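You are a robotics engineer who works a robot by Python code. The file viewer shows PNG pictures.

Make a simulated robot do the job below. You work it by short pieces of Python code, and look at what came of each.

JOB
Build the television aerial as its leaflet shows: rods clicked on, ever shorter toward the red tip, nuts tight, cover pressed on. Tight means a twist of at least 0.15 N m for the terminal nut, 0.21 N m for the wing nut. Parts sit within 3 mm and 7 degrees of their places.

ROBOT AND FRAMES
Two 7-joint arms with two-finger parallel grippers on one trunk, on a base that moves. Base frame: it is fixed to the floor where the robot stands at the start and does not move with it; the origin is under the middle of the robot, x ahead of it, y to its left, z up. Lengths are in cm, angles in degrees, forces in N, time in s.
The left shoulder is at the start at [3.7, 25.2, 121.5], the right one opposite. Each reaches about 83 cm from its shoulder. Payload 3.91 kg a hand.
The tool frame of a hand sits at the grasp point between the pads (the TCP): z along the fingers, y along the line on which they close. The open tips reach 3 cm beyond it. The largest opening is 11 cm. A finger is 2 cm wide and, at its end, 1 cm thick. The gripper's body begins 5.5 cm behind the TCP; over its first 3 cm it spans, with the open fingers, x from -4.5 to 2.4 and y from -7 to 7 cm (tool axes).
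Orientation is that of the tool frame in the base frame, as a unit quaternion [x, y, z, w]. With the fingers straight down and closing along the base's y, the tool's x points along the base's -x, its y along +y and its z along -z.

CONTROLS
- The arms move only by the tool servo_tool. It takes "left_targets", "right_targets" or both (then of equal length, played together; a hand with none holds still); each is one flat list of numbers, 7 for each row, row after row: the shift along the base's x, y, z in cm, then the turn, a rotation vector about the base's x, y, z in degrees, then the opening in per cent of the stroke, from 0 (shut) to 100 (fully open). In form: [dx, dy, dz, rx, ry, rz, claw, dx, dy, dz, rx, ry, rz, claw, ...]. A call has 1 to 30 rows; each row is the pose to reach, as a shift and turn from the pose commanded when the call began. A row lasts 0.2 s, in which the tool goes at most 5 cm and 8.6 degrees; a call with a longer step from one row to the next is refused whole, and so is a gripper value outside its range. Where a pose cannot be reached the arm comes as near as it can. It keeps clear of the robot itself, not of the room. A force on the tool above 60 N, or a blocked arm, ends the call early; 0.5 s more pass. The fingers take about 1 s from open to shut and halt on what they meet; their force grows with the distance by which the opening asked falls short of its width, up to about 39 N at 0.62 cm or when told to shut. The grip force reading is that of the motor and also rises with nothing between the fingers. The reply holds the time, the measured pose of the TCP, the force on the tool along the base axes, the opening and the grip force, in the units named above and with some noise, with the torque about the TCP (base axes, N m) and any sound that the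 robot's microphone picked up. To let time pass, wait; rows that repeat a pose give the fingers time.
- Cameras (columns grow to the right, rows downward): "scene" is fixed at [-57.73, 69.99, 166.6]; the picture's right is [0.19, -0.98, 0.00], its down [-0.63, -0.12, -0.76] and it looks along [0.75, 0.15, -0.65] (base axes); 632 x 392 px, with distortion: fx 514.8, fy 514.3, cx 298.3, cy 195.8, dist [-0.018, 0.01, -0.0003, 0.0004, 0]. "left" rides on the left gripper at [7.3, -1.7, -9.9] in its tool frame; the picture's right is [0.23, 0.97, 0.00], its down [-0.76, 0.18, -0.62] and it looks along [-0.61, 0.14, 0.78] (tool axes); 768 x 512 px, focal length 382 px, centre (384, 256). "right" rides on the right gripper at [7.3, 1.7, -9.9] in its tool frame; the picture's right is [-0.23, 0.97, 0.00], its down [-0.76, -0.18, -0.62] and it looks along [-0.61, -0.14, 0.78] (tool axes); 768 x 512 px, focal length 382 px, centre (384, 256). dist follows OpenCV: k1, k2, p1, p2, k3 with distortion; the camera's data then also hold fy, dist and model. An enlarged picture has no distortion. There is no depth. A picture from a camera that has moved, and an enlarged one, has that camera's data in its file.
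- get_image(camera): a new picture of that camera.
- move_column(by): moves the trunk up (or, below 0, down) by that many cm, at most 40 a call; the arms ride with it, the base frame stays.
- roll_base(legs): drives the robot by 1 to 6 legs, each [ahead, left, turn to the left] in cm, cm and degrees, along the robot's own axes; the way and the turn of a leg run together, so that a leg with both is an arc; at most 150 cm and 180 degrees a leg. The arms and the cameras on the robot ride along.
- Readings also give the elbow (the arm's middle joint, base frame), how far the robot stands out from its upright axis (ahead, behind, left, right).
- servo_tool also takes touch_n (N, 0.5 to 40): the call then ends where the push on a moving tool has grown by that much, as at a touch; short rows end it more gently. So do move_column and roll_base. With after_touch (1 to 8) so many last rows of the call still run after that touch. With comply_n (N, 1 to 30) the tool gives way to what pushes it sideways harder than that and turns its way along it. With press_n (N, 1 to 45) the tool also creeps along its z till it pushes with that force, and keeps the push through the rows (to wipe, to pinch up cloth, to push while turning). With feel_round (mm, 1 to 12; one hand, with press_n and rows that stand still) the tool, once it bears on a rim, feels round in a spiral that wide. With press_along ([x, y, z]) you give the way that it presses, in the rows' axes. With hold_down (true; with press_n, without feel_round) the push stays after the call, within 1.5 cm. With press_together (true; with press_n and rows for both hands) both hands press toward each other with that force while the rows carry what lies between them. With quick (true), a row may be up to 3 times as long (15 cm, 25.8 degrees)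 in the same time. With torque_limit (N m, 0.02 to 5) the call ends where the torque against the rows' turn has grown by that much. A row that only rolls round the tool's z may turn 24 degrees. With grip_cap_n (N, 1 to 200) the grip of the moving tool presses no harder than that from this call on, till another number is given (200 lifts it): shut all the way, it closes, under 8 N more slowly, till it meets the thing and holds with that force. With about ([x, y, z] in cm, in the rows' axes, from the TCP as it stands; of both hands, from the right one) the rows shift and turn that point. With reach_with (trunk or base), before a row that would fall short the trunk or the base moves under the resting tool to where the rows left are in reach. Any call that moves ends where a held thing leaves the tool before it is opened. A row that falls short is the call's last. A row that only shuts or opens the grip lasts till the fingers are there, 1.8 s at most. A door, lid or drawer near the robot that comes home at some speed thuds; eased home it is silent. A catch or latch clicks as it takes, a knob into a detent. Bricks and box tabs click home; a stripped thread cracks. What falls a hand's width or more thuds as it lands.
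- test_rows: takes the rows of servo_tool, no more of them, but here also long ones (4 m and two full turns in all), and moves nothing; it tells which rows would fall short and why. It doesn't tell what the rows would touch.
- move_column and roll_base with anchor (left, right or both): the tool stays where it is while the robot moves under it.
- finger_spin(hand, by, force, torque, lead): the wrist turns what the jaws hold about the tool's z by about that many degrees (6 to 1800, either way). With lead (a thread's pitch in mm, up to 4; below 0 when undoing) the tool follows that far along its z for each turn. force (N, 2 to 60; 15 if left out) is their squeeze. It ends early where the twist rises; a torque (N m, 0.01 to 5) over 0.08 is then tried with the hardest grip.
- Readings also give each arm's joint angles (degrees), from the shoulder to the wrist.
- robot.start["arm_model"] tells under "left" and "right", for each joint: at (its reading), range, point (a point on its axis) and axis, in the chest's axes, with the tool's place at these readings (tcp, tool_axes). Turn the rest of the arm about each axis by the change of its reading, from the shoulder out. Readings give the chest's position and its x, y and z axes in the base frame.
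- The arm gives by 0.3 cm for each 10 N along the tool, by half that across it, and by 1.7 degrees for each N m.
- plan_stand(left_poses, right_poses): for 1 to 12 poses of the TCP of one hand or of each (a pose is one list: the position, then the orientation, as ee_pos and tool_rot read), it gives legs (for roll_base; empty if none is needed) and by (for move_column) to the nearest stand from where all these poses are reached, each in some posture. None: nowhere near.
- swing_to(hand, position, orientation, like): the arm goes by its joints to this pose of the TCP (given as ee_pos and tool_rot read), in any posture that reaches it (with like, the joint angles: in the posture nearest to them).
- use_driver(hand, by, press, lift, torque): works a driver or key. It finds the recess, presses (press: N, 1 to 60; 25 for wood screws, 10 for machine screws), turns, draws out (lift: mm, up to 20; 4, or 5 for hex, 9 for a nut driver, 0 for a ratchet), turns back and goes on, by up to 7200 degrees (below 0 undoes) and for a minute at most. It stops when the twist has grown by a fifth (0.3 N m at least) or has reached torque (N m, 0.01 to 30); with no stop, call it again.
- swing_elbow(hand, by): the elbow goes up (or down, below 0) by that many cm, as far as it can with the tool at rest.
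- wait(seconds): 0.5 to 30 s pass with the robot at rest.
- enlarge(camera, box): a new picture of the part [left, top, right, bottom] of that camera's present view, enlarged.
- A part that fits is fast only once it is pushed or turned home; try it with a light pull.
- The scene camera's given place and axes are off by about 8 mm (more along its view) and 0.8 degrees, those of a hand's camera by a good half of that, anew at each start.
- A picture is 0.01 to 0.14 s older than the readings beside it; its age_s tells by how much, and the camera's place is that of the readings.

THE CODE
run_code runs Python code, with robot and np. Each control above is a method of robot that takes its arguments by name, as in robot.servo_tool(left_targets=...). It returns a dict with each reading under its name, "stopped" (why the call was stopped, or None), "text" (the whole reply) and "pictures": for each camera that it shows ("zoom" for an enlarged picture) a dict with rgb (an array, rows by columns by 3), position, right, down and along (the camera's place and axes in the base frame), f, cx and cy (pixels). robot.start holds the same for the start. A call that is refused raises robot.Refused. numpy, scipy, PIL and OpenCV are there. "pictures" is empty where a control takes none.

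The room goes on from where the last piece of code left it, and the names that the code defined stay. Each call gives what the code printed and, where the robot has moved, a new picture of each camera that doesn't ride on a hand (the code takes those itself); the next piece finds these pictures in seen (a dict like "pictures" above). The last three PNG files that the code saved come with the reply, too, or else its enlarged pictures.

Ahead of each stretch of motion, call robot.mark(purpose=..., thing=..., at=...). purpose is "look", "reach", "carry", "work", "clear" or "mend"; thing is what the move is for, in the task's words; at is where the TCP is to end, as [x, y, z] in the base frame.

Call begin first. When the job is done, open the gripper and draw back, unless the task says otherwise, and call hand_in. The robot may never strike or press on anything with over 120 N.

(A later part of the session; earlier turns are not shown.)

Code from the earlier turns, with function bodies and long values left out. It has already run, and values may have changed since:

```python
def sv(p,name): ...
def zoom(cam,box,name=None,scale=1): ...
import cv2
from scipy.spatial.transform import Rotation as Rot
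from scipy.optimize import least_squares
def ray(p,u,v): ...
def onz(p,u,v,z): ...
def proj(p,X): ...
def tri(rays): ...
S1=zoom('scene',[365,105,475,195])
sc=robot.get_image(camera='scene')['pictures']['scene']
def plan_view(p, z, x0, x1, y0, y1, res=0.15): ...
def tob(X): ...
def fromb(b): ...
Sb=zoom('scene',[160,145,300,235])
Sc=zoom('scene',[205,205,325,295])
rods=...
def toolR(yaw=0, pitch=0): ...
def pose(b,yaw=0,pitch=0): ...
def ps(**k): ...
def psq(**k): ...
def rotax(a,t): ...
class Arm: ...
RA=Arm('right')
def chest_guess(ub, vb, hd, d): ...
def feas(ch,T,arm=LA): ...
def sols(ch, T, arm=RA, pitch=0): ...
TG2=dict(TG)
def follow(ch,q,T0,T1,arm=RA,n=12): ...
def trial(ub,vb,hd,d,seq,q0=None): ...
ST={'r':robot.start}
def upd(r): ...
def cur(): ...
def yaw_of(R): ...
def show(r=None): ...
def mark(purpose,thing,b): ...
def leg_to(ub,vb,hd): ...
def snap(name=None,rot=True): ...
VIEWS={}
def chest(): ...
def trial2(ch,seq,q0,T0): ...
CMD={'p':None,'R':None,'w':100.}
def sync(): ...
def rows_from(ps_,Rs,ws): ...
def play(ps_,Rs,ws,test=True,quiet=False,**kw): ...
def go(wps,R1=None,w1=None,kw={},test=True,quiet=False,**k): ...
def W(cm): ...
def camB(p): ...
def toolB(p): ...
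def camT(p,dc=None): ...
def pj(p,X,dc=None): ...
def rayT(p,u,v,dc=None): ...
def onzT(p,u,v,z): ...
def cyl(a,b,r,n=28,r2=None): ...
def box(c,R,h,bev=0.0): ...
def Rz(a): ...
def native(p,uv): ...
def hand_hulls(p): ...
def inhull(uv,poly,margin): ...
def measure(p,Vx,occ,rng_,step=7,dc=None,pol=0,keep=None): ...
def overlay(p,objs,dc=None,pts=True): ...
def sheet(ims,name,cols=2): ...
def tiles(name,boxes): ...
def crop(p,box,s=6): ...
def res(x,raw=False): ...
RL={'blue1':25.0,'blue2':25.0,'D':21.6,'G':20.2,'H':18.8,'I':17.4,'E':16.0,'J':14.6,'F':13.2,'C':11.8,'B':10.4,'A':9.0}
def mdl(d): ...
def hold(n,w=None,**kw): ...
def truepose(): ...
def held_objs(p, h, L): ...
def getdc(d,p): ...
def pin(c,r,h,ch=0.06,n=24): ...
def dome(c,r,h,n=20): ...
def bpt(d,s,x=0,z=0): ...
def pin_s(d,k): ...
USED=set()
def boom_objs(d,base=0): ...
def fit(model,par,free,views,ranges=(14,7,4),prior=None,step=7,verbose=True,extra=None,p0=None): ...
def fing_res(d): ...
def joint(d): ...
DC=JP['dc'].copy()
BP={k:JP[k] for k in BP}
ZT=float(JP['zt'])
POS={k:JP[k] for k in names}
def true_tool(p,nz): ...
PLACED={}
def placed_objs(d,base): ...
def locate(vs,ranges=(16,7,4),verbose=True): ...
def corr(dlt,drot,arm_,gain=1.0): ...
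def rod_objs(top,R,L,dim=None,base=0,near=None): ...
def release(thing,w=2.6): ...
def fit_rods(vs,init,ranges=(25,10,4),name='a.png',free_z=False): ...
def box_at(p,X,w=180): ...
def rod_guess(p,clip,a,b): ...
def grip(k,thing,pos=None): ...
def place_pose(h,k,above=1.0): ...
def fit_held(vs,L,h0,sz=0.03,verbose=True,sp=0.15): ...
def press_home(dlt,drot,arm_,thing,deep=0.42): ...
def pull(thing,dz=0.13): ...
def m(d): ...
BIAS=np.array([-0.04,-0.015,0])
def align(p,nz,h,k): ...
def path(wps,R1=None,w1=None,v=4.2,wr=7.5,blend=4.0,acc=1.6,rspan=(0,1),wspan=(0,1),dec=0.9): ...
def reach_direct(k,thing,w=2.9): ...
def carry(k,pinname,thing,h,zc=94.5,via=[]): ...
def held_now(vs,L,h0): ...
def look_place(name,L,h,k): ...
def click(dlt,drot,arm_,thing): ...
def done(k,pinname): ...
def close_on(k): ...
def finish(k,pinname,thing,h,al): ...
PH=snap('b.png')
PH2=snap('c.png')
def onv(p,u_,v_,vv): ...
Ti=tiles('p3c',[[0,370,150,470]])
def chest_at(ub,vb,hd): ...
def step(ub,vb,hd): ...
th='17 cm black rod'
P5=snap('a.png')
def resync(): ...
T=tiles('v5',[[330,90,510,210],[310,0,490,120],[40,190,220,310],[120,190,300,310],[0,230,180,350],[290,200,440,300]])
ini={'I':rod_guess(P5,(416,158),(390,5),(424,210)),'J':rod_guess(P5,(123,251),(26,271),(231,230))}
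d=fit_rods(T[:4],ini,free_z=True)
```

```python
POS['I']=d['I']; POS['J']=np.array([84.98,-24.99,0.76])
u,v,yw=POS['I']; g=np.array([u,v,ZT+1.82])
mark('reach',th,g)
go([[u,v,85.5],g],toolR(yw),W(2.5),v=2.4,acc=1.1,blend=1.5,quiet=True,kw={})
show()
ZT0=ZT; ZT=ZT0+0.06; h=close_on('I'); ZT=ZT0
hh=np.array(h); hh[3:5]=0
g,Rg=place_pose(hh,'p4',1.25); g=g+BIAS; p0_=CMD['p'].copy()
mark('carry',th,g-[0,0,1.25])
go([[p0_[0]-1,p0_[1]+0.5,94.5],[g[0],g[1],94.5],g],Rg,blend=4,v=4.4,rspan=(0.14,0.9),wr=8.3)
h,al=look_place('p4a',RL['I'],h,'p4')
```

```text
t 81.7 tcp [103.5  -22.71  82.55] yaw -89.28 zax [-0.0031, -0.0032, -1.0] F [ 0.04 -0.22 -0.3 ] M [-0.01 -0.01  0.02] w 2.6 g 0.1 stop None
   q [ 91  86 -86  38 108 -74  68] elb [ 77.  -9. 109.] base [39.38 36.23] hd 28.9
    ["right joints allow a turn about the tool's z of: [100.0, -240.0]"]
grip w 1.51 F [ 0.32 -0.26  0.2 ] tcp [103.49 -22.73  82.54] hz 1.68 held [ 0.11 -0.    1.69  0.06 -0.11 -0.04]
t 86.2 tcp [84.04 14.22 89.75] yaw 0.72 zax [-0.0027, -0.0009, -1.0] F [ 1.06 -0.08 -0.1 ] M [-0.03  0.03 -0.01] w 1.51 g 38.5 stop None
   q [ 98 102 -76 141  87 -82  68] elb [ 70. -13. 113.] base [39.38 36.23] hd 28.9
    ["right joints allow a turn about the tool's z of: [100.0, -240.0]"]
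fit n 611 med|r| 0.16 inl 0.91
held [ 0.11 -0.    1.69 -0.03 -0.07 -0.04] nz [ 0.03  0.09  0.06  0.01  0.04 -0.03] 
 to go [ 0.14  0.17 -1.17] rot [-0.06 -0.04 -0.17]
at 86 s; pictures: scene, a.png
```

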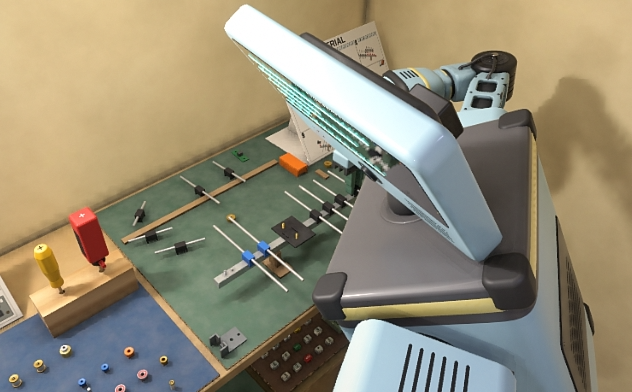

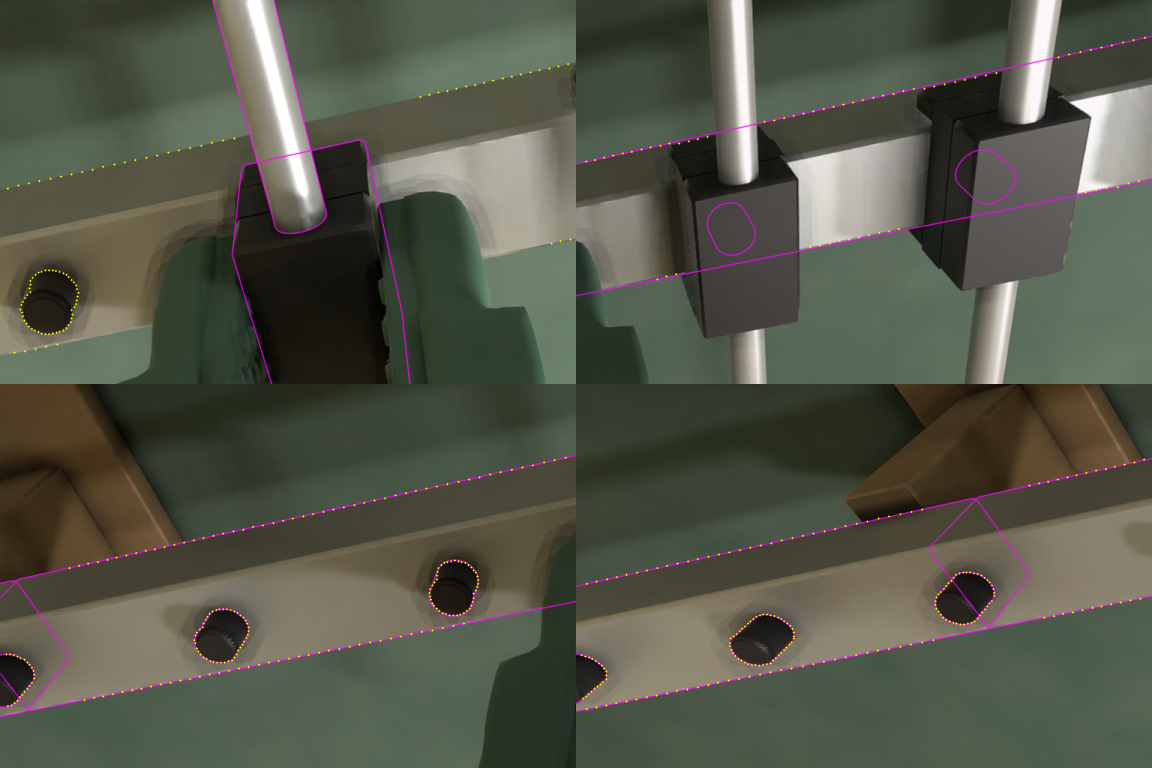

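```python
def release(thing,w=2.7):
    mark('clear',thing,CMD['p']+[0,0,5]); hold(1,W(w),quiet=True)
def reach_direct(k,thing,dz=0.0):
    u,v,yw=POS[k]; p0_=CMD['p'].copy(); g=np.array([u,v,ZT+1.78+dz])
    mark('reach',thing,g)
    go([p0_+[0,0,4.5],[u,v,91.5],g],toolR(yw),None,blend=4,v=4.6,rspan=(0.1,0.8),quiet=True)
finish('I','p4',th,h,al)
release(th)
th='16 cm black rod'
reach_direct('E',th); h=close_on('E')
PE=snap('b.png'); tiles('g_E',[[528,0,768,160],[560,100,768,240]])
h,al=carry('E','p5',th,h); finish('E','p5',th,h,al)
```

```text
t 92.0 tcp [83.99 14.52 88.51] yaw 0.72 zax [0.0072, -0.008, -0.9999] F [-2.5  1.   0.1] M [ 0.14  0.08 -0.01] w 1.51 g 38.6 stop stopped in row 2 (right hand): it sank and bears again, or is held from two sides; the commanded pose is now the measured one
   q [ 96 100 -77 141  85 -81  69] elb [ 71. -13. 113.] base [39.37 36.23] hd 28.9
    ['right_mean force: [1.32, 0.26, 6.76]', "right joints allow a turn about the tool's z of: [100.0, -240.0]", 'the right tool went since the first touch: [-0.09, -0.05, -0.68]', 'heard: snap', 'stopped in row 2 (right hand): it sank and bears again, or is held from two sides; the commanded pose is now the measured one']
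above seat -0.15
pull: mean F [-0.54  0.21 -3.1 ] rose 0.00 []
fit n 586 med|r| 0.15 inl 0.98
held [ 0.1  -0.    1.7   0.05 -0.04 -0.02] nz [ 0.    0.06 -0.01  0.07 -0.01 -0.04] 
 to go [ 0.02 -0.03 -0.02] rot [ 0.41  0.37 -0.18]
grip w 1.5 F [-0.04 -0.28  0.2 ] tcp [115.6   38.24  82.65] hz 1.90 held [-0.04 -0.02  1.88  0.01  0.25  0.08]
t 100.9 tcp [83.71 10.02 90.  ] yaw 0.87 zax [-0.0018, -0.0036, -1.0] F [-0.04 -0.78 -0.8 ] M [ 0.02  0.   -0.04] w 1.5 g 39.5 stop None
   q [ 98 110 -78 139  89 -80  59] elb [ 66. -14. 114.] base [39.38 36.23] hd 28.9
    ["right joints allow a turn about the tool's z of: [110.0, -230.0]"]
fit n 629 med|r| 0.19 inl 0.93
held [-0.04 -0.01  1.85  0.03  0.04  0.03] nz [ 0.02  0.07  0.02  0.08 -0.09  0.02] 
 to go [ 0.14  0.25 -1.35] rot [ 0.17 -0.15 -0.18]
t 103.9 tcp [83.9  10.34 88.68] yaw 0.82 zax [0.001, -0.0071, -1.0] F [-1.94  1.92 -0.6 ] M [-0.01 -0.02  0.01] w 1.5 g 38.5 stop stopped in row 2 (right hand): it sank and bears again, or is held from two sides; the commanded pose is now the measured one
   q [ 96 108 -79 139  86 -78  60] elb [ 66. -14. 115.] base [39.39 36.23] hd 28.9
    ['right_mean force: [0.35, -0.95, 4.64]', "right joints allow a turn about the tool's z of: [110.0, -230.0]", 'the right tool went since the first touch: [-0.01, -0.05, -0.08]', 'heard: snap', 'stopped in row 2 (right hand): it sank and bears again, or is held from two sides; the commanded pose is now the measured one']
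above seat 0.01
pull: mean F [-0.3   1.06 -2.28] rose 0.00 []
fit n 564 med|r| 0.17 inl 0.97
held [-0.03 -0.01  1.83  0.05  0.02  0.03] nz [-0.02  0.03  0.03  0.05 -0.    0.03] 
 to go [ 0.   -0.02  0.01] rot [ 0.35  0.03 -0.18]
at 105 s; pictures: scene, b.png, a.png
```

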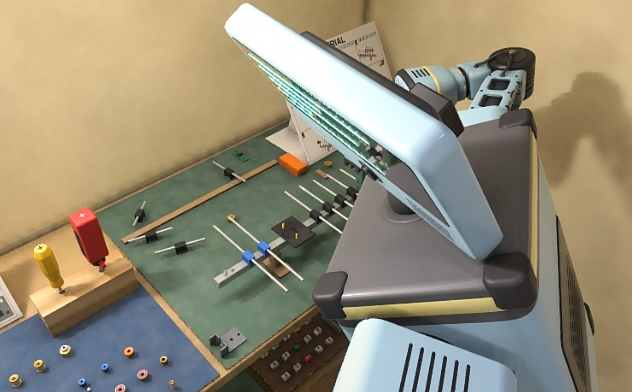

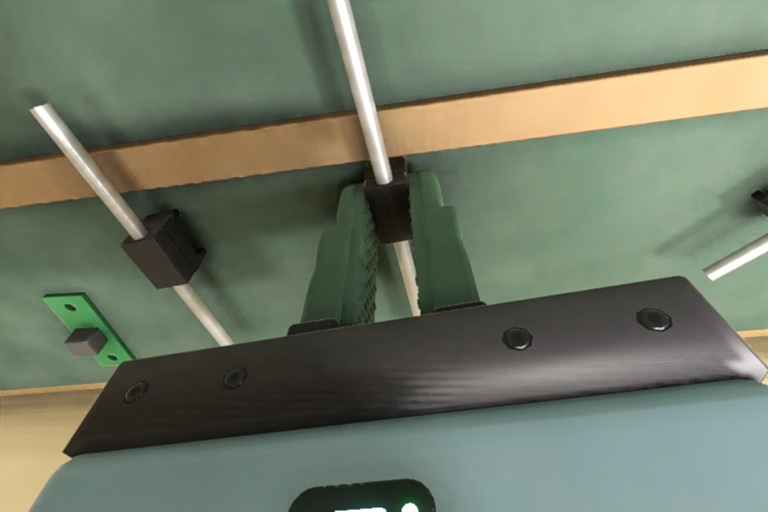

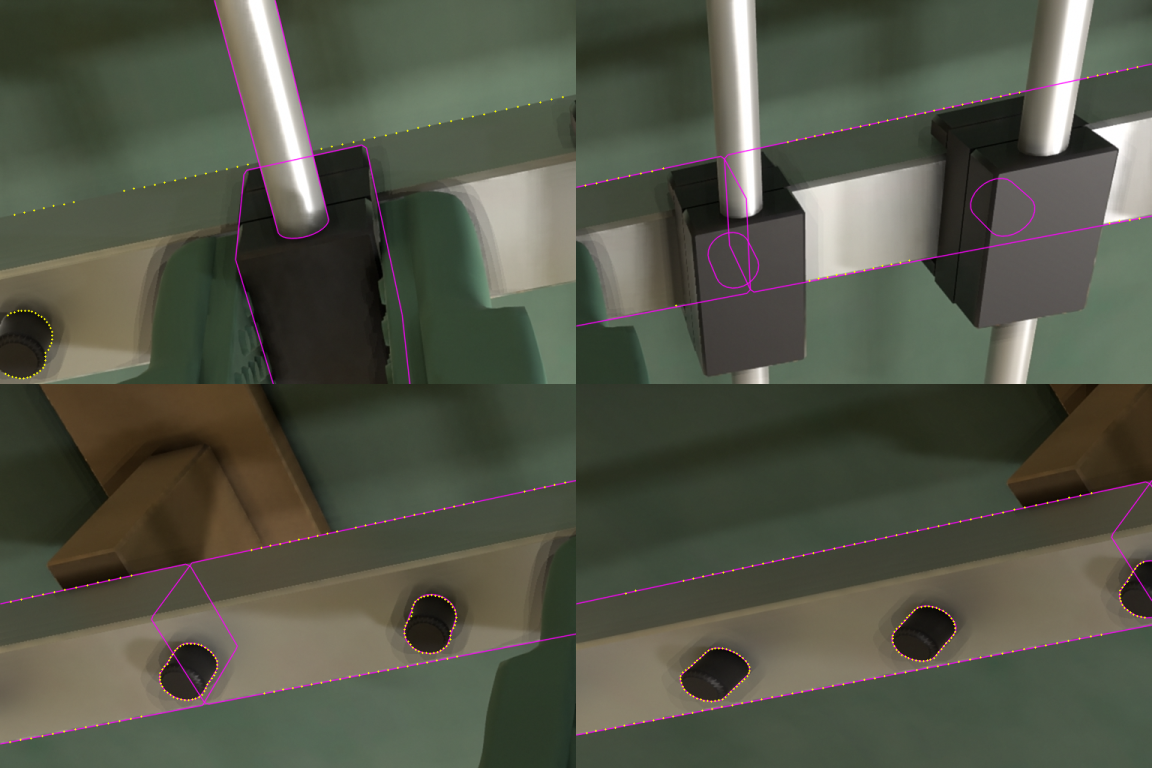

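```python
release(th)
th='14.6 cm black rod'
reach_direct('J',th,0.04); show(); ZT=ZT0+0.07; h=close_on('J'); ZT=ZT0
PJ=snap('b.png'); tiles('g_J',[[170,130,350,250],[130,200,340,340],[60,0,330,180],[60,160,300,320]])
h,al=carry('J','p6',th,h); finish('J','p6',th,h,al)
```

```text
t 108.3 tcp [ 85.1  -25.08  82.78] yaw 0.87 zax [-0.0009, -0.0018, -1.0] F [-0.78 -0.46  0.  ] M [0.02 0.   0.02] w 2.71 g 0.1 stop None
   q [ 108  122 -105   83   99  -67  -14] elb [ 58. -16. 113.] base [39.38 36.23] hd 28.9
    ["right joints allow a turn about the tool's z of: [190.0, -150.0]"]
grip w 1.51 F [ 0.6  0.2 -0.1] tcp [ 84.98 -25.03  82.66] hz 1.77 held [ 0.12 -0.    1.79  0.07  0.19 -0.42]
t 112.2 tcp [84.12  6.02 89.93] yaw 0.20 zax [0.0018, -0.0009, -1.0] F [-0.6  0.3 -0.4] M [-0.01 -0.02  0.  ] w 1.51 g 39.1 stop None
   q [ 95 116 -78 136  90 -76  50] elb [ 63. -15. 116.] base [39.38 36.23] hd 28.9
    ["right joints allow a turn about the tool's z of: [120.0, -220.0]"]
fit n 563 med|r| 0.22 inl 0.92
held [ 0.16  0.01  1.82  0.01 -0.15 -0.03] nz [0.05 0.15 0.02 0.05 0.09 0.09] 
 to go [ 0.09  0.11 -1.21] rot [-0.06  0.3   0.25]
t 121.4 tcp [84.02  6.28 88.92] yaw 0.30 zax [0.0036, 0.0027, -1.0] F [-2.12  1.16 -0.2 ] M [ 0.09 -0.01  0.02] w 1.51 g 39.0 stop stopped in row 2 (right hand): it sank and bears again, or is held from two sides; the commanded pose is now the measured one
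   q [ 92 116 -78 136  89 -73  50] elb [ 63. -15. 117.] base [39.38 36.23] hd 28.9
    ['right_mean force: [0.12, -0.25, 7.42]', "right joints allow a turn about the tool's z of: [120.0, -220.0]", 'the right tool went since the first touch: [-0.09, -0.06, -0.68]', 'heard: snap', 'stopped in row 2 (right hand): it sank and bears again, or is held from two sides; the commanded pose is now the measured one']
above seat 0.21
pull: mean F [-2.43  2.35 -3.07] rose 0.00 []
fit n 548 med|r| 0.18 inl 0.97
held [ 0.15  0.01  1.85  0.04 -0.11  0.04] nz [-0.01  0.06  0.02  0.   -0.07  0.02] 
 to go [ 0.08 -0.06 -0.16] rot [-0.25  0.34  0.26]
Traceback (most recent call last):
  File "code53", line 6, in <module>
    h,al=carry('J','p6',th,h); finish('J','p6',th,h,al)
                               ~~~~~~^^^^^^^^^^^^^^^^^^
  File "code46", line 17, in finish
    assert abs(d2[2])<0.15,'not seated'
           ^^^^^^^^^^^^^^^
AssertionError: not seated
at 122 s; pictures: scene, b.png, a.png
```

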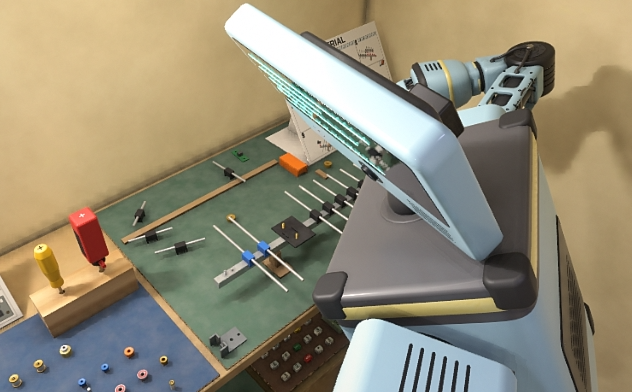

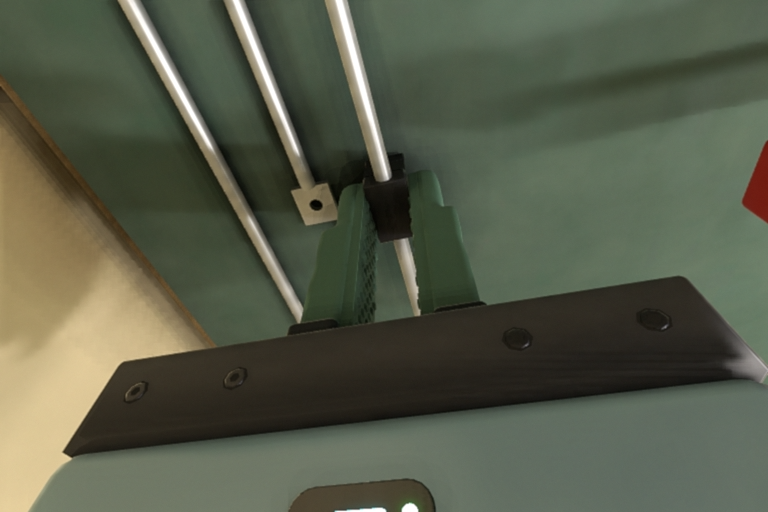

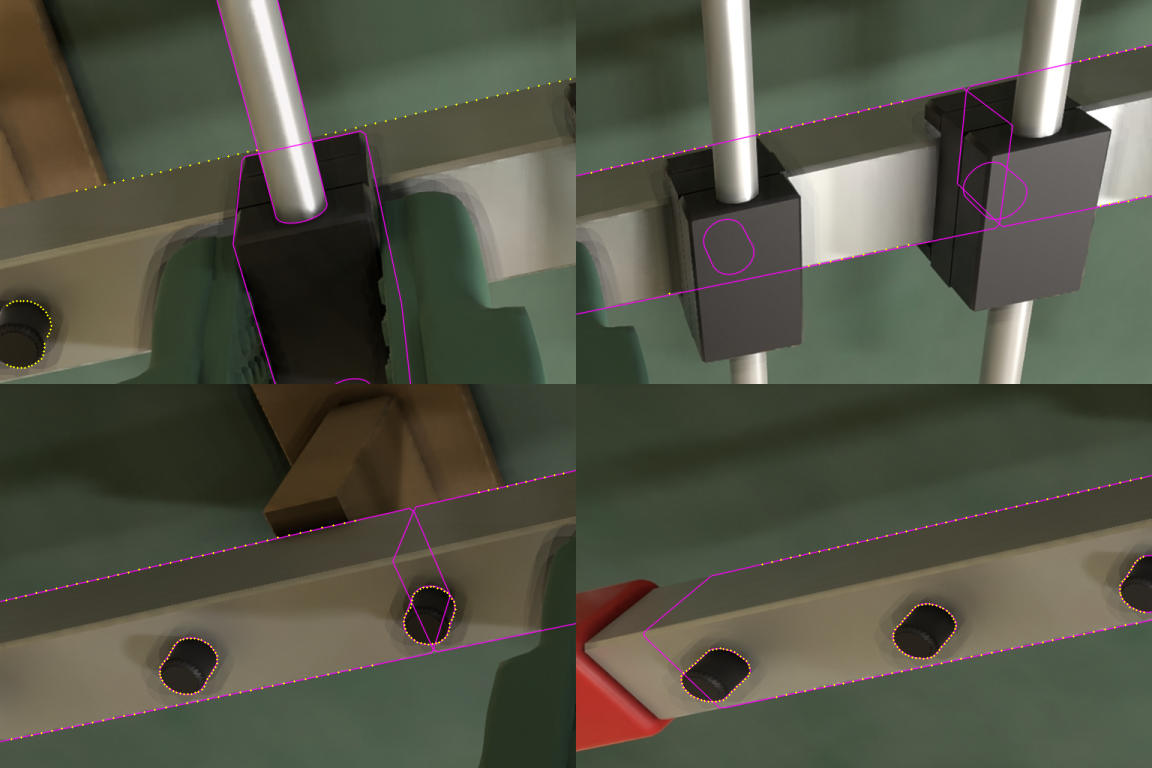

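```python
for nm in ('g_J','p6a','p6c','g_E','p5a','p5c','g_I','p4a','p4c'):
    L=14.6 if nm in('g_J','p6a','p6c') else 16
    print(nm,fit_held(VIEWS[nm][:3],L,np.array([0.05,0,1.8,0,-0.25,0]),0.3,verbose=False,sp=1.5)[0],fit_held(VIEWS[nm][:3],L,np.array([0.05,0,1.8,0,0,0]),0.3,verbose=False,sp=0.1)[0], 'tool z %.2f'%toolB(VIEWS[nm][0])[0][2])
sheet([np.asarray(VIEWS[nm][i]['rgb']).astype(np.uint8) for nm,i in(('g_J',0),('p6a',0),('p6c',0),('p5c',0))],'a.png')
```

```text
g_J [ 0.11 -0.    1.81  0.07  0.44 -0.38] [ 0.11 -0.    1.8   0.07  0.03 -0.43] tool z 82.55
p6a [ 0.13  0.01  1.88 -0.02 -0.19 -0.02] [ 0.12  0.    1.9  -0.03 -0.03 -0.  ] tool z 90.02
p6c [ 0.13  0.01  1.89  0.04 -0.18  0.05] [ 0.12  0.    1.91  0.04 -0.02  0.07] tool z 88.92
g_E [-0.02 -0.01  1.84 -0.01  0.34  0.09] [-0.01 -0.01  1.82  0.    0.03  0.05] tool z 82.68
p5a [ 0.01 -0.    1.75  0.02 -0.31 -0.02] [-0.   -0.    1.78  0.02 -0.03  0.02] tool z 90.11
p5c [ 0.01 -0.    1.76  0.06 -0.29 -0.  ] [-0.01 -0.    1.79  0.05 -0.02  0.03] tool z 88.74
g_I [ 0.11 -0.    1.69  0.06 -0.3  -0.06] [ 0.1  -0.    1.7   0.06 -0.06 -0.02] tool z 82.48
p4a [ 0.12 -0.    1.67 -0.02 -0.29 -0.06] [ 0.1  -0.    1.7  -0.02 -0.03 -0.03] tool z 89.73
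p4c [ 0.11 -0.    1.68  0.06 -0.21 -0.04] [ 0.1  -0.    1.71  0.06 -0.02 -0.01] tool z 88.57
at 122 s; pictures: a.png
```

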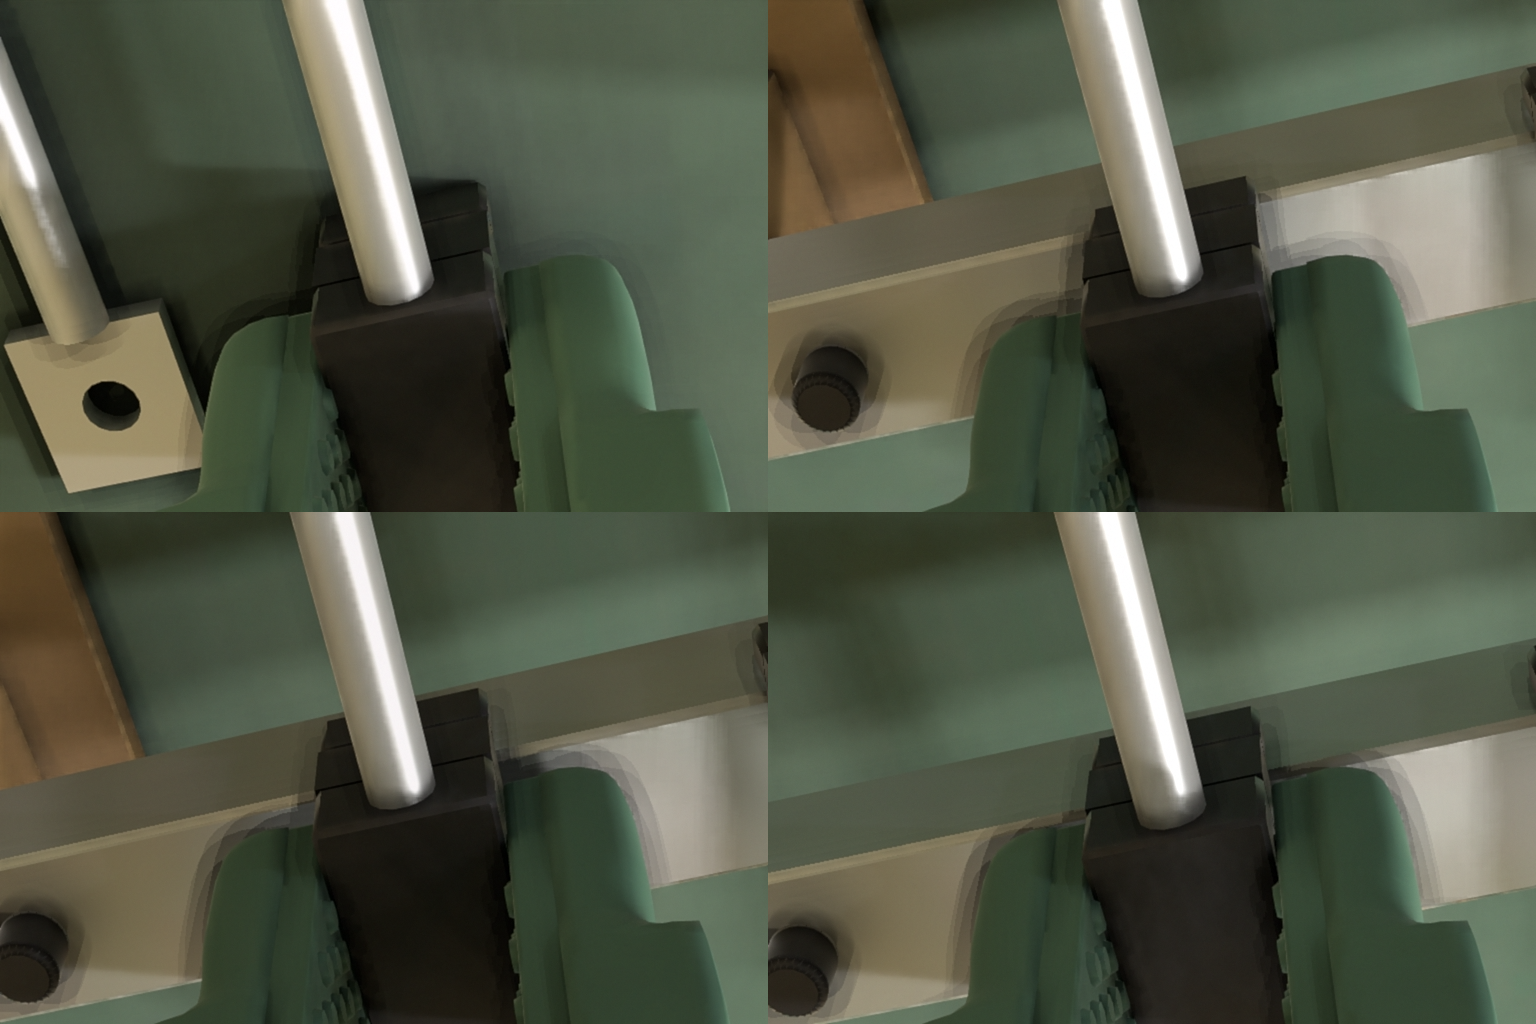

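```python
done('J','p6')
def held_now(vs,L,h0):
    h0=np.array(h0,float); h0[3:5]=0
    hh,ob=fit_held(vs,L,h0,0.2,verbose=False,sp=0.1)
    hl,obl=fit_held(vs,L,hh,0.2,verbose=False,sp=2)
    if abs(hl[4])>1.5: print('  TILTED',hl); return hl,obl
    return hh+np.array([-0.015,0,0.03,0,0,0]),ob
CAP=np.array([-41.3,1.15,1.05,0.15]); CLO=np.array([-0.04,-0.015,1.69])
def land(d,skip=None,cap=None,clo=None):
    cap=CAP if cap is None else cap; clo=CLO if clo is None else clo
    out=boom_objs(d); R=Rz(d['o'][3]); n0=len(out)
    out.append(dict(V=box(bpt(d,cap[0],0,-0.9),R,[cap[2],cap[1],0.9+cap[3]],0.15),step=8,keep=lambda X:X[:,1]<bpt(d,cap[0])[1]+0.8))
    for k,(L,hz) in PLACED.items():
        if k==skip: continue
        c=bpt(d,pin_s(d,k)+clo[1],clo[0],clo[2]); ob=rod_objs(c,R,L,None,len(out),near=True)
        for o in ob[1:]: o['step']=20; o['keep']=(lambda X,c=c,L=L:np.abs(X[:,0]-c[0])<L/2-1.0)
        ob[1]['step']=10; ob[0]['step']=8
        out+=ob
    for o in out[:n0+1]: o['occ']=list(o.get('occ',[]))+list(range(n0+1,len(out)))
    return out
# calibrate cap and seated-clip offset on the last two stops
vs=[];pr={};P_={'cap':CAP,'clo':CLO}
for nm in ('p6a','p5a'):
    hh,ob=held_now(VIEWS[nm][:3],15,[0.05,0,1.8,0,0,0])
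    for i in (0,3,4,5,6): VIEWS[nm][i]['occ']=[o['V'] for o in ob]; vs.append(VIEWS[nm][i])
    P_['nz_'+nm]=np.zeros(6); pr['nz_'+nm]=[.08]*6
vs.append(VIEWS['v4'][5]); P_['nz_v4']=np.zeros(6); pr['nz_v4']=[.08]*6
sv_=dict(PLACED); su=set(USED)
PLACED.pop('p6'); PLACED.pop('p5'); USED.discard('p6')
d=fit(lambda d:land(BP,None,d['cap'],d['clo']),P_,list(P_),vs,ranges=(20,8,4),prior=pr); print({k:np.round(v,3).tolist() for k,v in d.items()})
sheet([overlay(p,land(BP,None,d['cap'],d['clo']),getdc(d,p)) for p in (vs[1],vs[3],vs[6],vs[-1])],'a.png')
PLACED.update(sv_); USED.update(su)
```

```text
fit n 2208 med|r| 0.36 inl 0.91
{'cap': [-78.397, 18.107, -0.624, 0.598], 'clo': [-0.02, -0.005, 1.651], 'nz_p6a': [0.123, 0.066, -0.008, 0.016, 0.106, 0.104], 'nz_p5a': [0.101, 0.081, 0.031, 0.068, -0.098, -0.007], 'nz_v4': [0.037, -0.024, -0.039, 0.099, -0.125, 0.025]}
at 122 s; pictures: a.png
```

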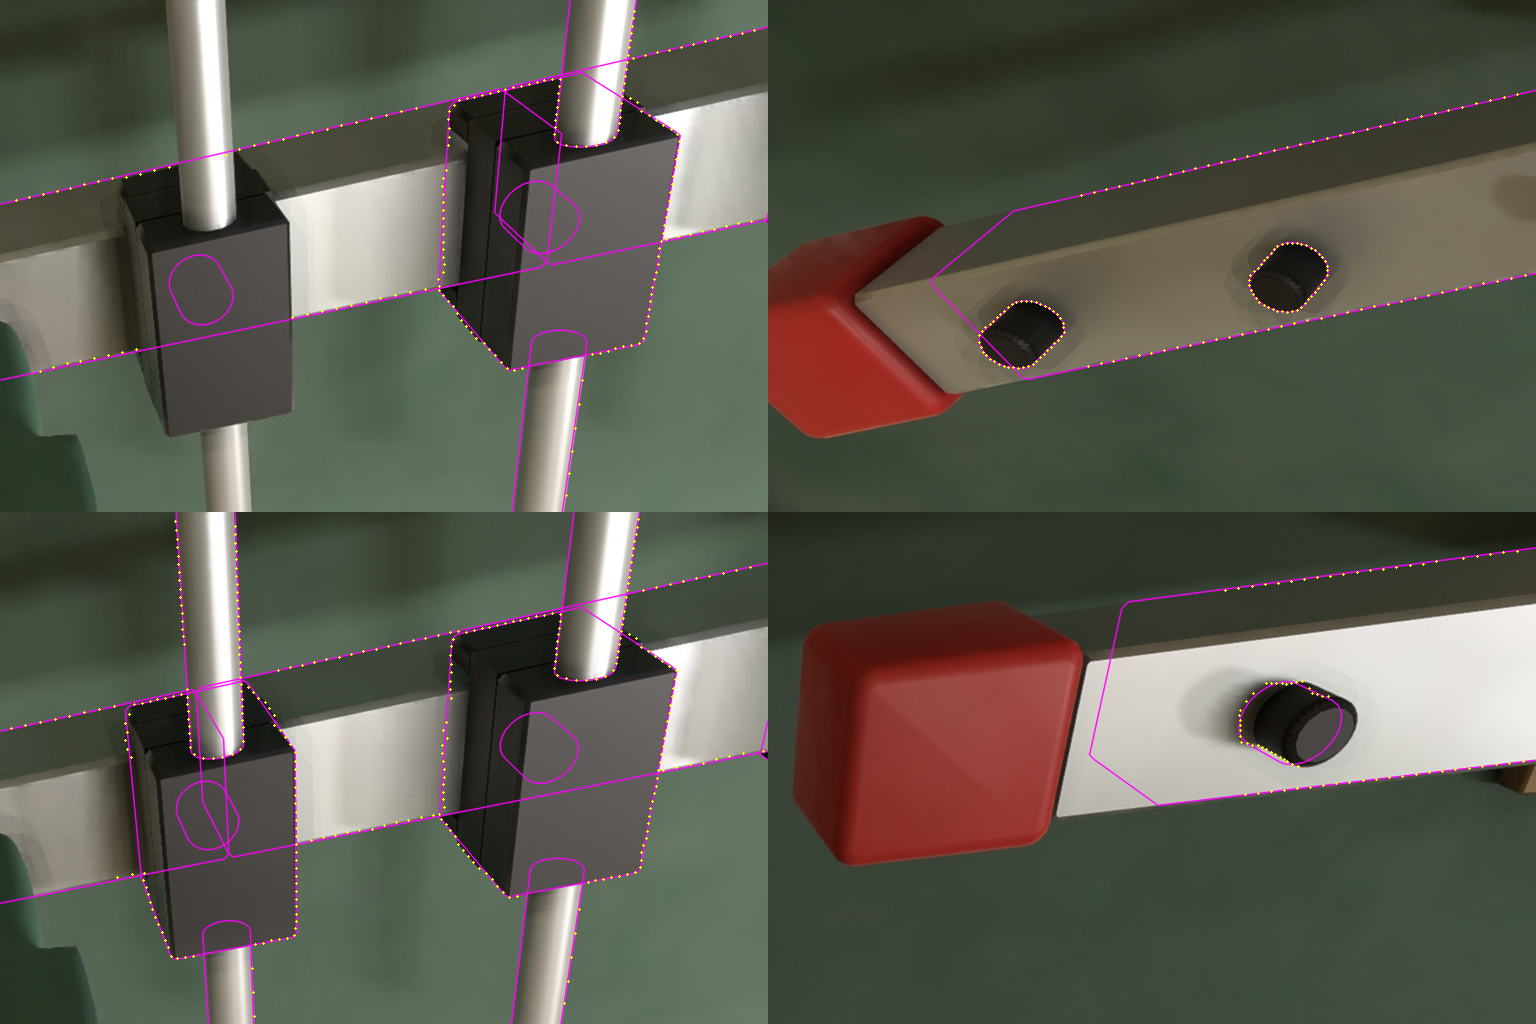

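```python
CLO=np.array([-0.025,-0.005,1.66]); SEAT=1.67; BIAS=np.array([-0.035,-0.005,0])
p=VIEWS['v4'][5]
cs=[onzT(p,*uv,85.35) for uv in ((312,143),(277,326),(75,352),(98,168))]; print(cs)
CAP=np.array([np.mean(cs,0)[1]-BP['o'][1]-0.1,1.05,1.05,0.15])
vs=[VIEWS['p6a'][5],VIEWS['p6a'][4],VIEWS['p6a'][0],p]
P_={'cap':CAP,'nz_p6a':d['nz_p6a'],'nz_v4':np.array([0,0,0,0.1,-0.2,0.1])}
USED.discard('p6')
d=fit(lambda d:land(BP,'p6',d['cap']),P_,list(P_),vs,ranges=(16,8,4),prior={'cap':[.2,.1,.1,.1],'nz_p6a':[.05]*6,'nz_v4':[.1]*6}); print({k:np.round(v,3).tolist() for k,v in d.items()})
USED.add('p6')
sheet([overlay(q,land(BP,'p6',d['cap']),getdc(d,q)) for q in (vs[0],p)],'b.png')
CAP=d['cap']
def locate(vs,ranges=(16,7,4),verbose=True,skip=None):
    nm='nz_'+vs[0]['name']; ob=land(BP,skip)
    d=fit(lambda d:ob,{nm:np.zeros(6)},[nm],vs,ranges=ranges,prior={nm:[.08,.08,.08,.08,.08,.08]},verbose=verbose)
    return d[nm]
def look_place(name,L,h,k):
    T=tiles(name,[[290,110,470,230],[290,0,470,120],[300,190,480,310],[430,90,670,250],[140,130,350,270],[0,160,210,300],[588,40,768,160]])
    h,ob=held_now(T[:3],L,h)
    for p in T: p['occ']=[o['V'] for o in ob]
    nz=locate([T[0]]+T[3:]); res_=align(T[0],nz,h,k)
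    print('held',h,'nz',nz,'\n to go',res_[0],'rot',res_[1])
    bo=land(BP)
    ims=[overlay(T[0],ob,DC)]+[overlay(p,bo,DC+nz) for p in (T[3],T[4],T[5])]
    sheet([cv2.resize(i,(576,384),interpolation=cv2.INTER_AREA) for i in ims],'a.png')
    return h,res_
release(th)
th='13 cm black rod'
reach_direct('F',th); h=close_on('F')
PF=snap('c.png'); tiles('g_F',[[120,190,300,310]])
h,al=carry('F','p7',th,h)
```

```text
[array([ 83.32, -12.47,  85.35]), array([ 85.29, -12.42,  85.35]), array([ 85.34, -14.69,  85.35]), array([ 83.31, -14.67,  85.35])]
fit n 641 med|r| 0.27 inl 0.92
{'cap': [-40.533, 1.105, 1.087, 0.243], 'nz_p6a': [0.117, 0.083, -0.004, 0.02, 0.102, 0.103], 'nz_v4': [-0.015, -0.03, 0.07, 0.125, -0.217, 0.153]}
grip w 1.51 F [0.04 0.28 0.2 ] tcp [116.93  27.73  82.48] hz 1.71 held [ 0.14 -0.01  1.73  0.03  0.01  0.01]
t 130.3 tcp [83.98  1.81 89.66] yaw 0.72 zax [0.0009, -0.0071, -1.0] F [-0.12 -0.84  0.4 ] M [-0.01  0.04  0.01] w 1.51 g 38.7 stop None
   q [ 94 121 -80 132  91 -73  40] elb [ 60. -15. 118.] base [39.38 36.23] hd 28.9
    ["right joints allow a turn about the tool's z of: [130.0, -210.0]"]
fit n 830 med|r| 0.43 inl 0.79
held [ 0.15 -0.01  1.68  0.02 -0.03 -0.01] nz [ 0.13  0.17  0.11  0.06 -0.26 -0.04] 
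 to go [ 0.07  0.2  -1.21] rot [ 0.13  0.08 -0.12]
at 130 s; pictures: scene, b.png, c.png, a.png
```

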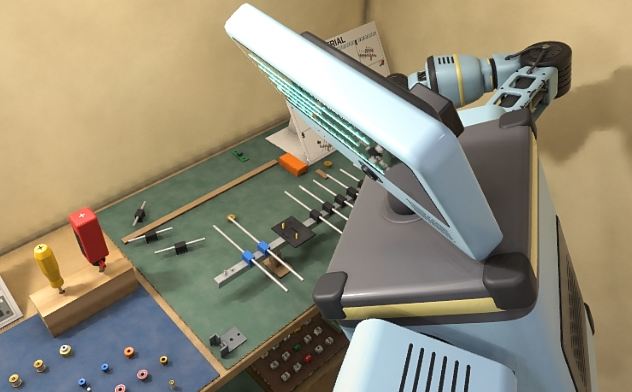

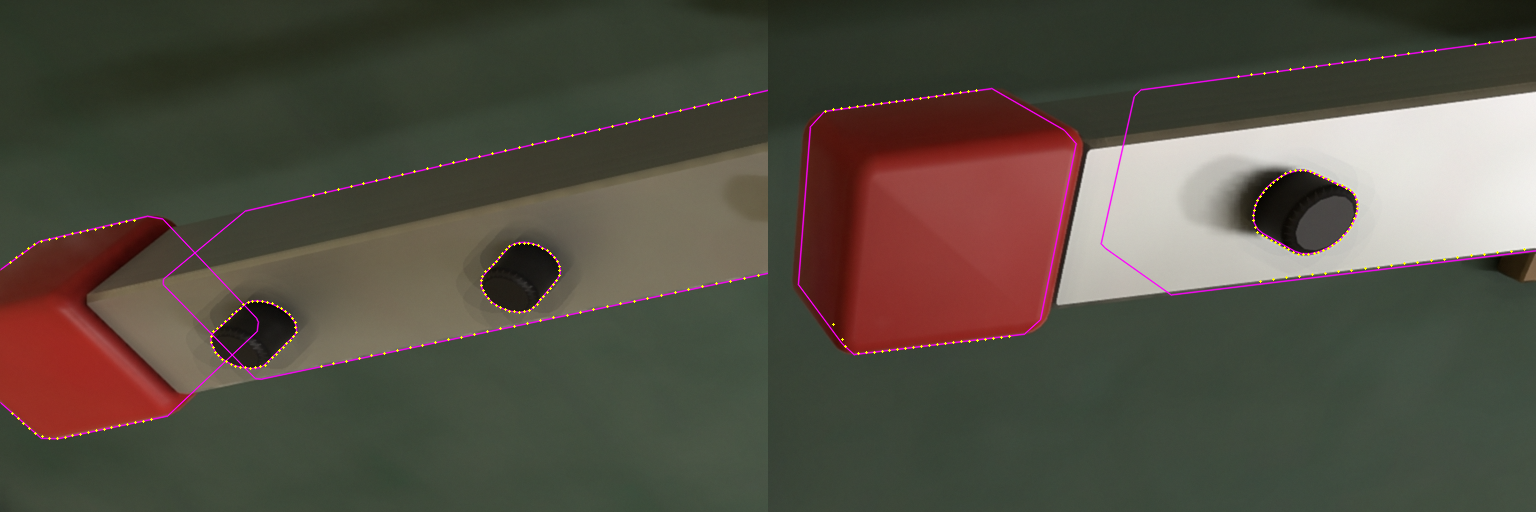

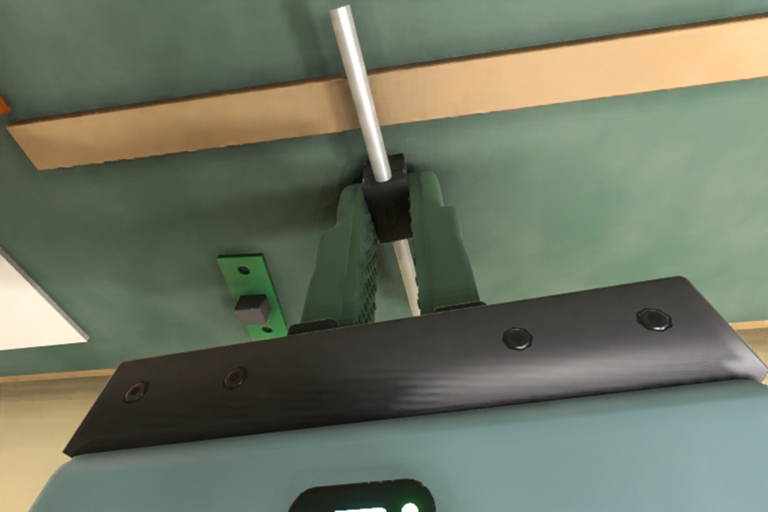

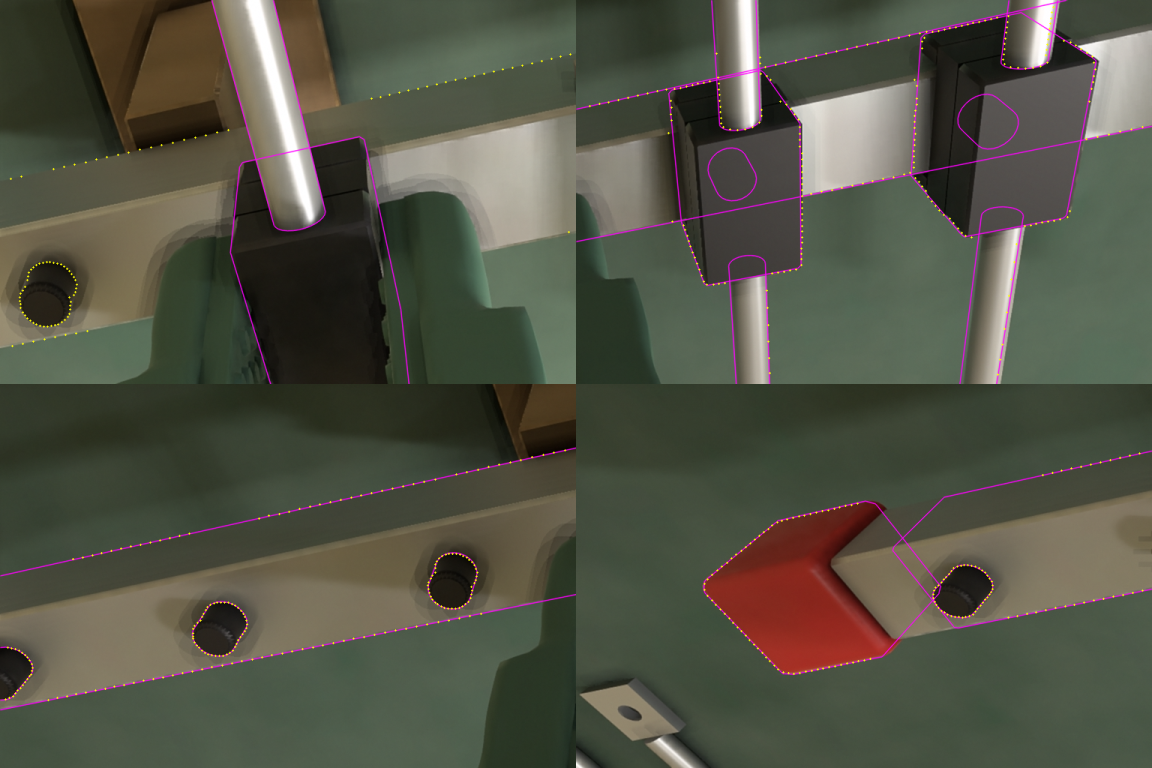

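```python
def finish(k,pinname,thing,h,al):
    dlt,drot,arm_=al
    assert np.linalg.norm(dlt[:2])<0.45 and -1.7<dlt[2]<-0.8 and np.abs(drot).max()<2, 'check alignment'
    r,seat=click(dlt,drot,arm_,thing)
    assert 'snap' in r['text'],'no snap'
    r=pull(thing,0.14)
    h,(d2,_,_)=look_place(pinname+'c',RL[k],h,pinname)
    done(k,pinname)
    assert abs(d2[2])<0.2,'not seated'
finish('F','p7',th,h,al)
# scene-camera correction from known points
known=[(Sb,(463,696),'D',-1),(Sb,(59,334),'D',1),(Sb,(541,502),'E',-1),(Sb,(206,272),'E',1),(Sb,(838,536),'blue1',-1),(Sb,(357,155),'blue1',1),(Sb,(768,316),'F',-1),(Sb,(486,144),'F',1),(Sb,(993,379),'G',-1),(Sb,(602,90),'G',1),(Sb,(1196,406),'H',-1),(Sb,(818,127),'H',1),(S1,(1000,543),'blue2',-1),(S1,(351,253),'blue2',1),(S1,(197,265),'I',-1),(S1,(514,87),'I',1)]
pts3=[(p,uv,np.r_[POS[k][:2],ZT-.445]+Rz(POS[k][2])@np.array([s*RL[k]/2,0,0])) for p,uv,k,s in known]
pts3+=[(Sc,(491,458),bpt(BP,pin_s(BP,'b1'),0,.68)),(Sc,(623,375),bpt(BP,pin_s(BP,'b2'),0,.68)),(Sc,(1071,94),bpt(BP,0,0,.68)),(S1,(589,420),bpt(BP,pin_s(BP,'p10'),0,.68)),(Sc,(287,568),bpt(BP,BP['st'][1],0,1.25))]
def scam(p,x):
    c,Rc=camB(p); return c+x[3:],Rc@Rot.from_rotvec(x[:3],degrees=True).as_matrix()
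def sres(x):
    out=[]
    for p,uv,X in pts3:
        c,Rc=scam(p,x); d=(X-c)@Rc; out+=list((d[:2]/d[2]*p['f']+[p['cx'],p['cy']]-np.array(uv)/2)/p['f']*2000)
    return np.r_[out,x/[.8,.8,.8,.8,.8,.8]]
SX=least_squares(sres,np.zeros(6),loss='soft_l1').x; print(SX,np.abs(sres(SX)).max())
def son(p,u_,v_,z):
    c,Rc=scam(p,SX); d=Rc@np.array([(u_-p['cx'])/p['f'],(v_-p['cy'])/p['f'],1]); return c+d*(z-c[2])/d[2]
for k in 'ABC':
    p,a_,b_=rods[k]; A=son(p,a_[0]/2,a_[1]/2,ZT-.445);B=son(p,b_[0]/2,b_[1]/2,ZT-.445); dd=B-A
    POS[k]=np.r_[(A+B)[:2]/2,np.degrees(np.arctan2(dd[1],dd[0]))]; print(k,POS[k],np.linalg.norm(dd))
```

```text
t 136.3 tcp [84.2   2.01 88.57] yaw 0.56 zax [0.0009, -0.0071, -1.0] F [-1.44  0.92 -0.1 ] M [0.01 0.02 0.  ] w 1.51 g 39.2 stop stopped in row 2 (right hand): it sank and bears again, or is held from two sides; the commanded pose is now the measured one
   q [ 92 120 -81 132  90 -71  42] elb [ 61. -15. 118.] base [39.39 36.23] hd 28.9
    ['right_mean force: [1.24, -0.06, 6.81]', "right joints allow a turn about the tool's z of: [130.0, -210.0]", 'the right tool went since the first touch: [-0.04, -0.1, -0.68]', 'heard: snap', 'stopped in row 2 (right hand): it sank and bears again, or is held from two sides; the commanded pose is now the measured one']
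above seat -0.07
pull: mean F [-2.52  1.81 -2.74] rose 0.00 []
fit n 1010 med|r| 0.39 inl 0.90
held [ 0.14 -0.01  1.71  0.06 -0.03  0.01] nz [ 0.12  0.04  0.06  0.01 -0.09 -0.05] 
 to go [-0.   -0.01  0.01] rot [ 0.34 -0.1   0.  ]
[-0.09  0.03 -0.34  0.03  0.03 -0.39] 1.9552794843417862
A [117.54  54.69 -46.42] 9.04368728545748
B [ 109.1    56.29 -105.64] 10.38830096415756
C [ 101.31   52.94 -108.35] 11.750120653547377
at 137 s; pictures: scene, a.png
```

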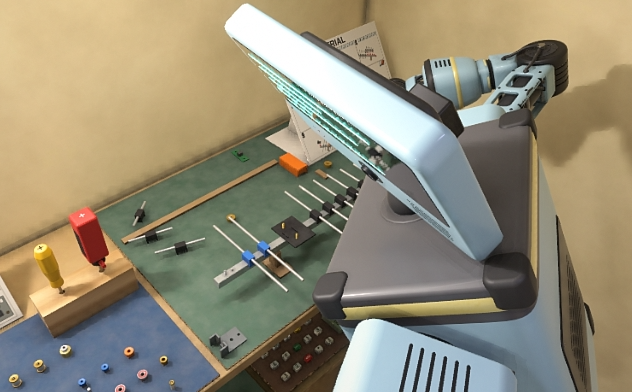

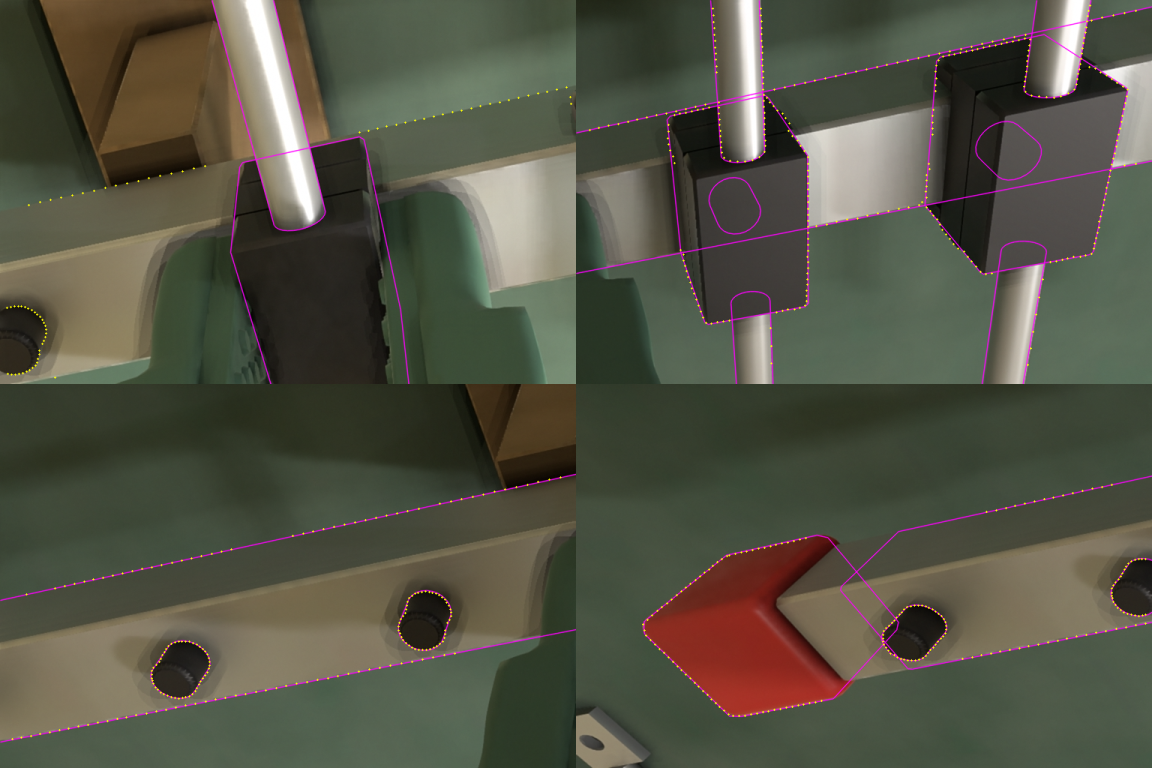

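```python
Se=zoom('scene',[20,195,160,335],'a.png',2)
for z in (81,83,85): print(z,son(sc,103,268,z))
for z in (95,98,101): print(z,son(sc,83,215,z),son(sc,97,212,z))
TG2.update({'C':(101.3,52.9,82.5,71.6),'B':(109.1,56.3,82.5,74.4),'A':(117.5,54.7,82.5,-46.4),'p8':(84,-2.1,88.5,0.6),'p9':(84,-6.2,88.5,0.6),'p10':(84.1,-10.3,88.5,0.6)})
c_=chest_at(39.6,57,31); print(c_[0]+c_[1]@RA.P[1]); trial2(c_,['C','p8','B','p9','A','p10'],ST['r']['right_joint angles'],(83,24,94,2))
print(psq(right_poses=[pose([117.5,54.7,82.5],-46.4),pose([84.1,-10.3,88.5])])['text'])
```

```text
81 [105.98  69.51  81.  ]
83 [104.    69.95  83.  ]
85 [102.01  70.39  85.  ]
95 [108.22  69.2   95.  ] [107.2   66.66  95.  ]
98 [104.56  70.    98.  ] [103.58  67.57  98.  ]
101 [100.89  70.81 101.  ] [ 99.96  68.48 101.  ]
[ 57.83  38.93 111.08]
     C [ 89  57 -65  98  74 -91  -4] 0.0 0.0 [ 87.  26. 102.]
    p8 [ 85 130 -94  92 113 -61 -15] 0.0 0.0 [ 58.   7. 122.]
     B [ 94  45 -65  73  71 -92 -19] 0.0 0.0 [ 89.  33. 102.]
    p9 [ 89 128 -96  82 115 -64 -22] 0.0 0.0 [ 59.   7. 120.]
     A [100  32 -60  38  65 -89  79] 0.0 0.0 [ 90.  40. 103.]
   p10 [ 94 124 -98  70 114 -69 -30] 0.0 0.0 [ 60.   6. 117.]
legs: [[0.0, 0.0, 30.0]]
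by: -20.0
at 137 s; pictures: scene, a.png
```

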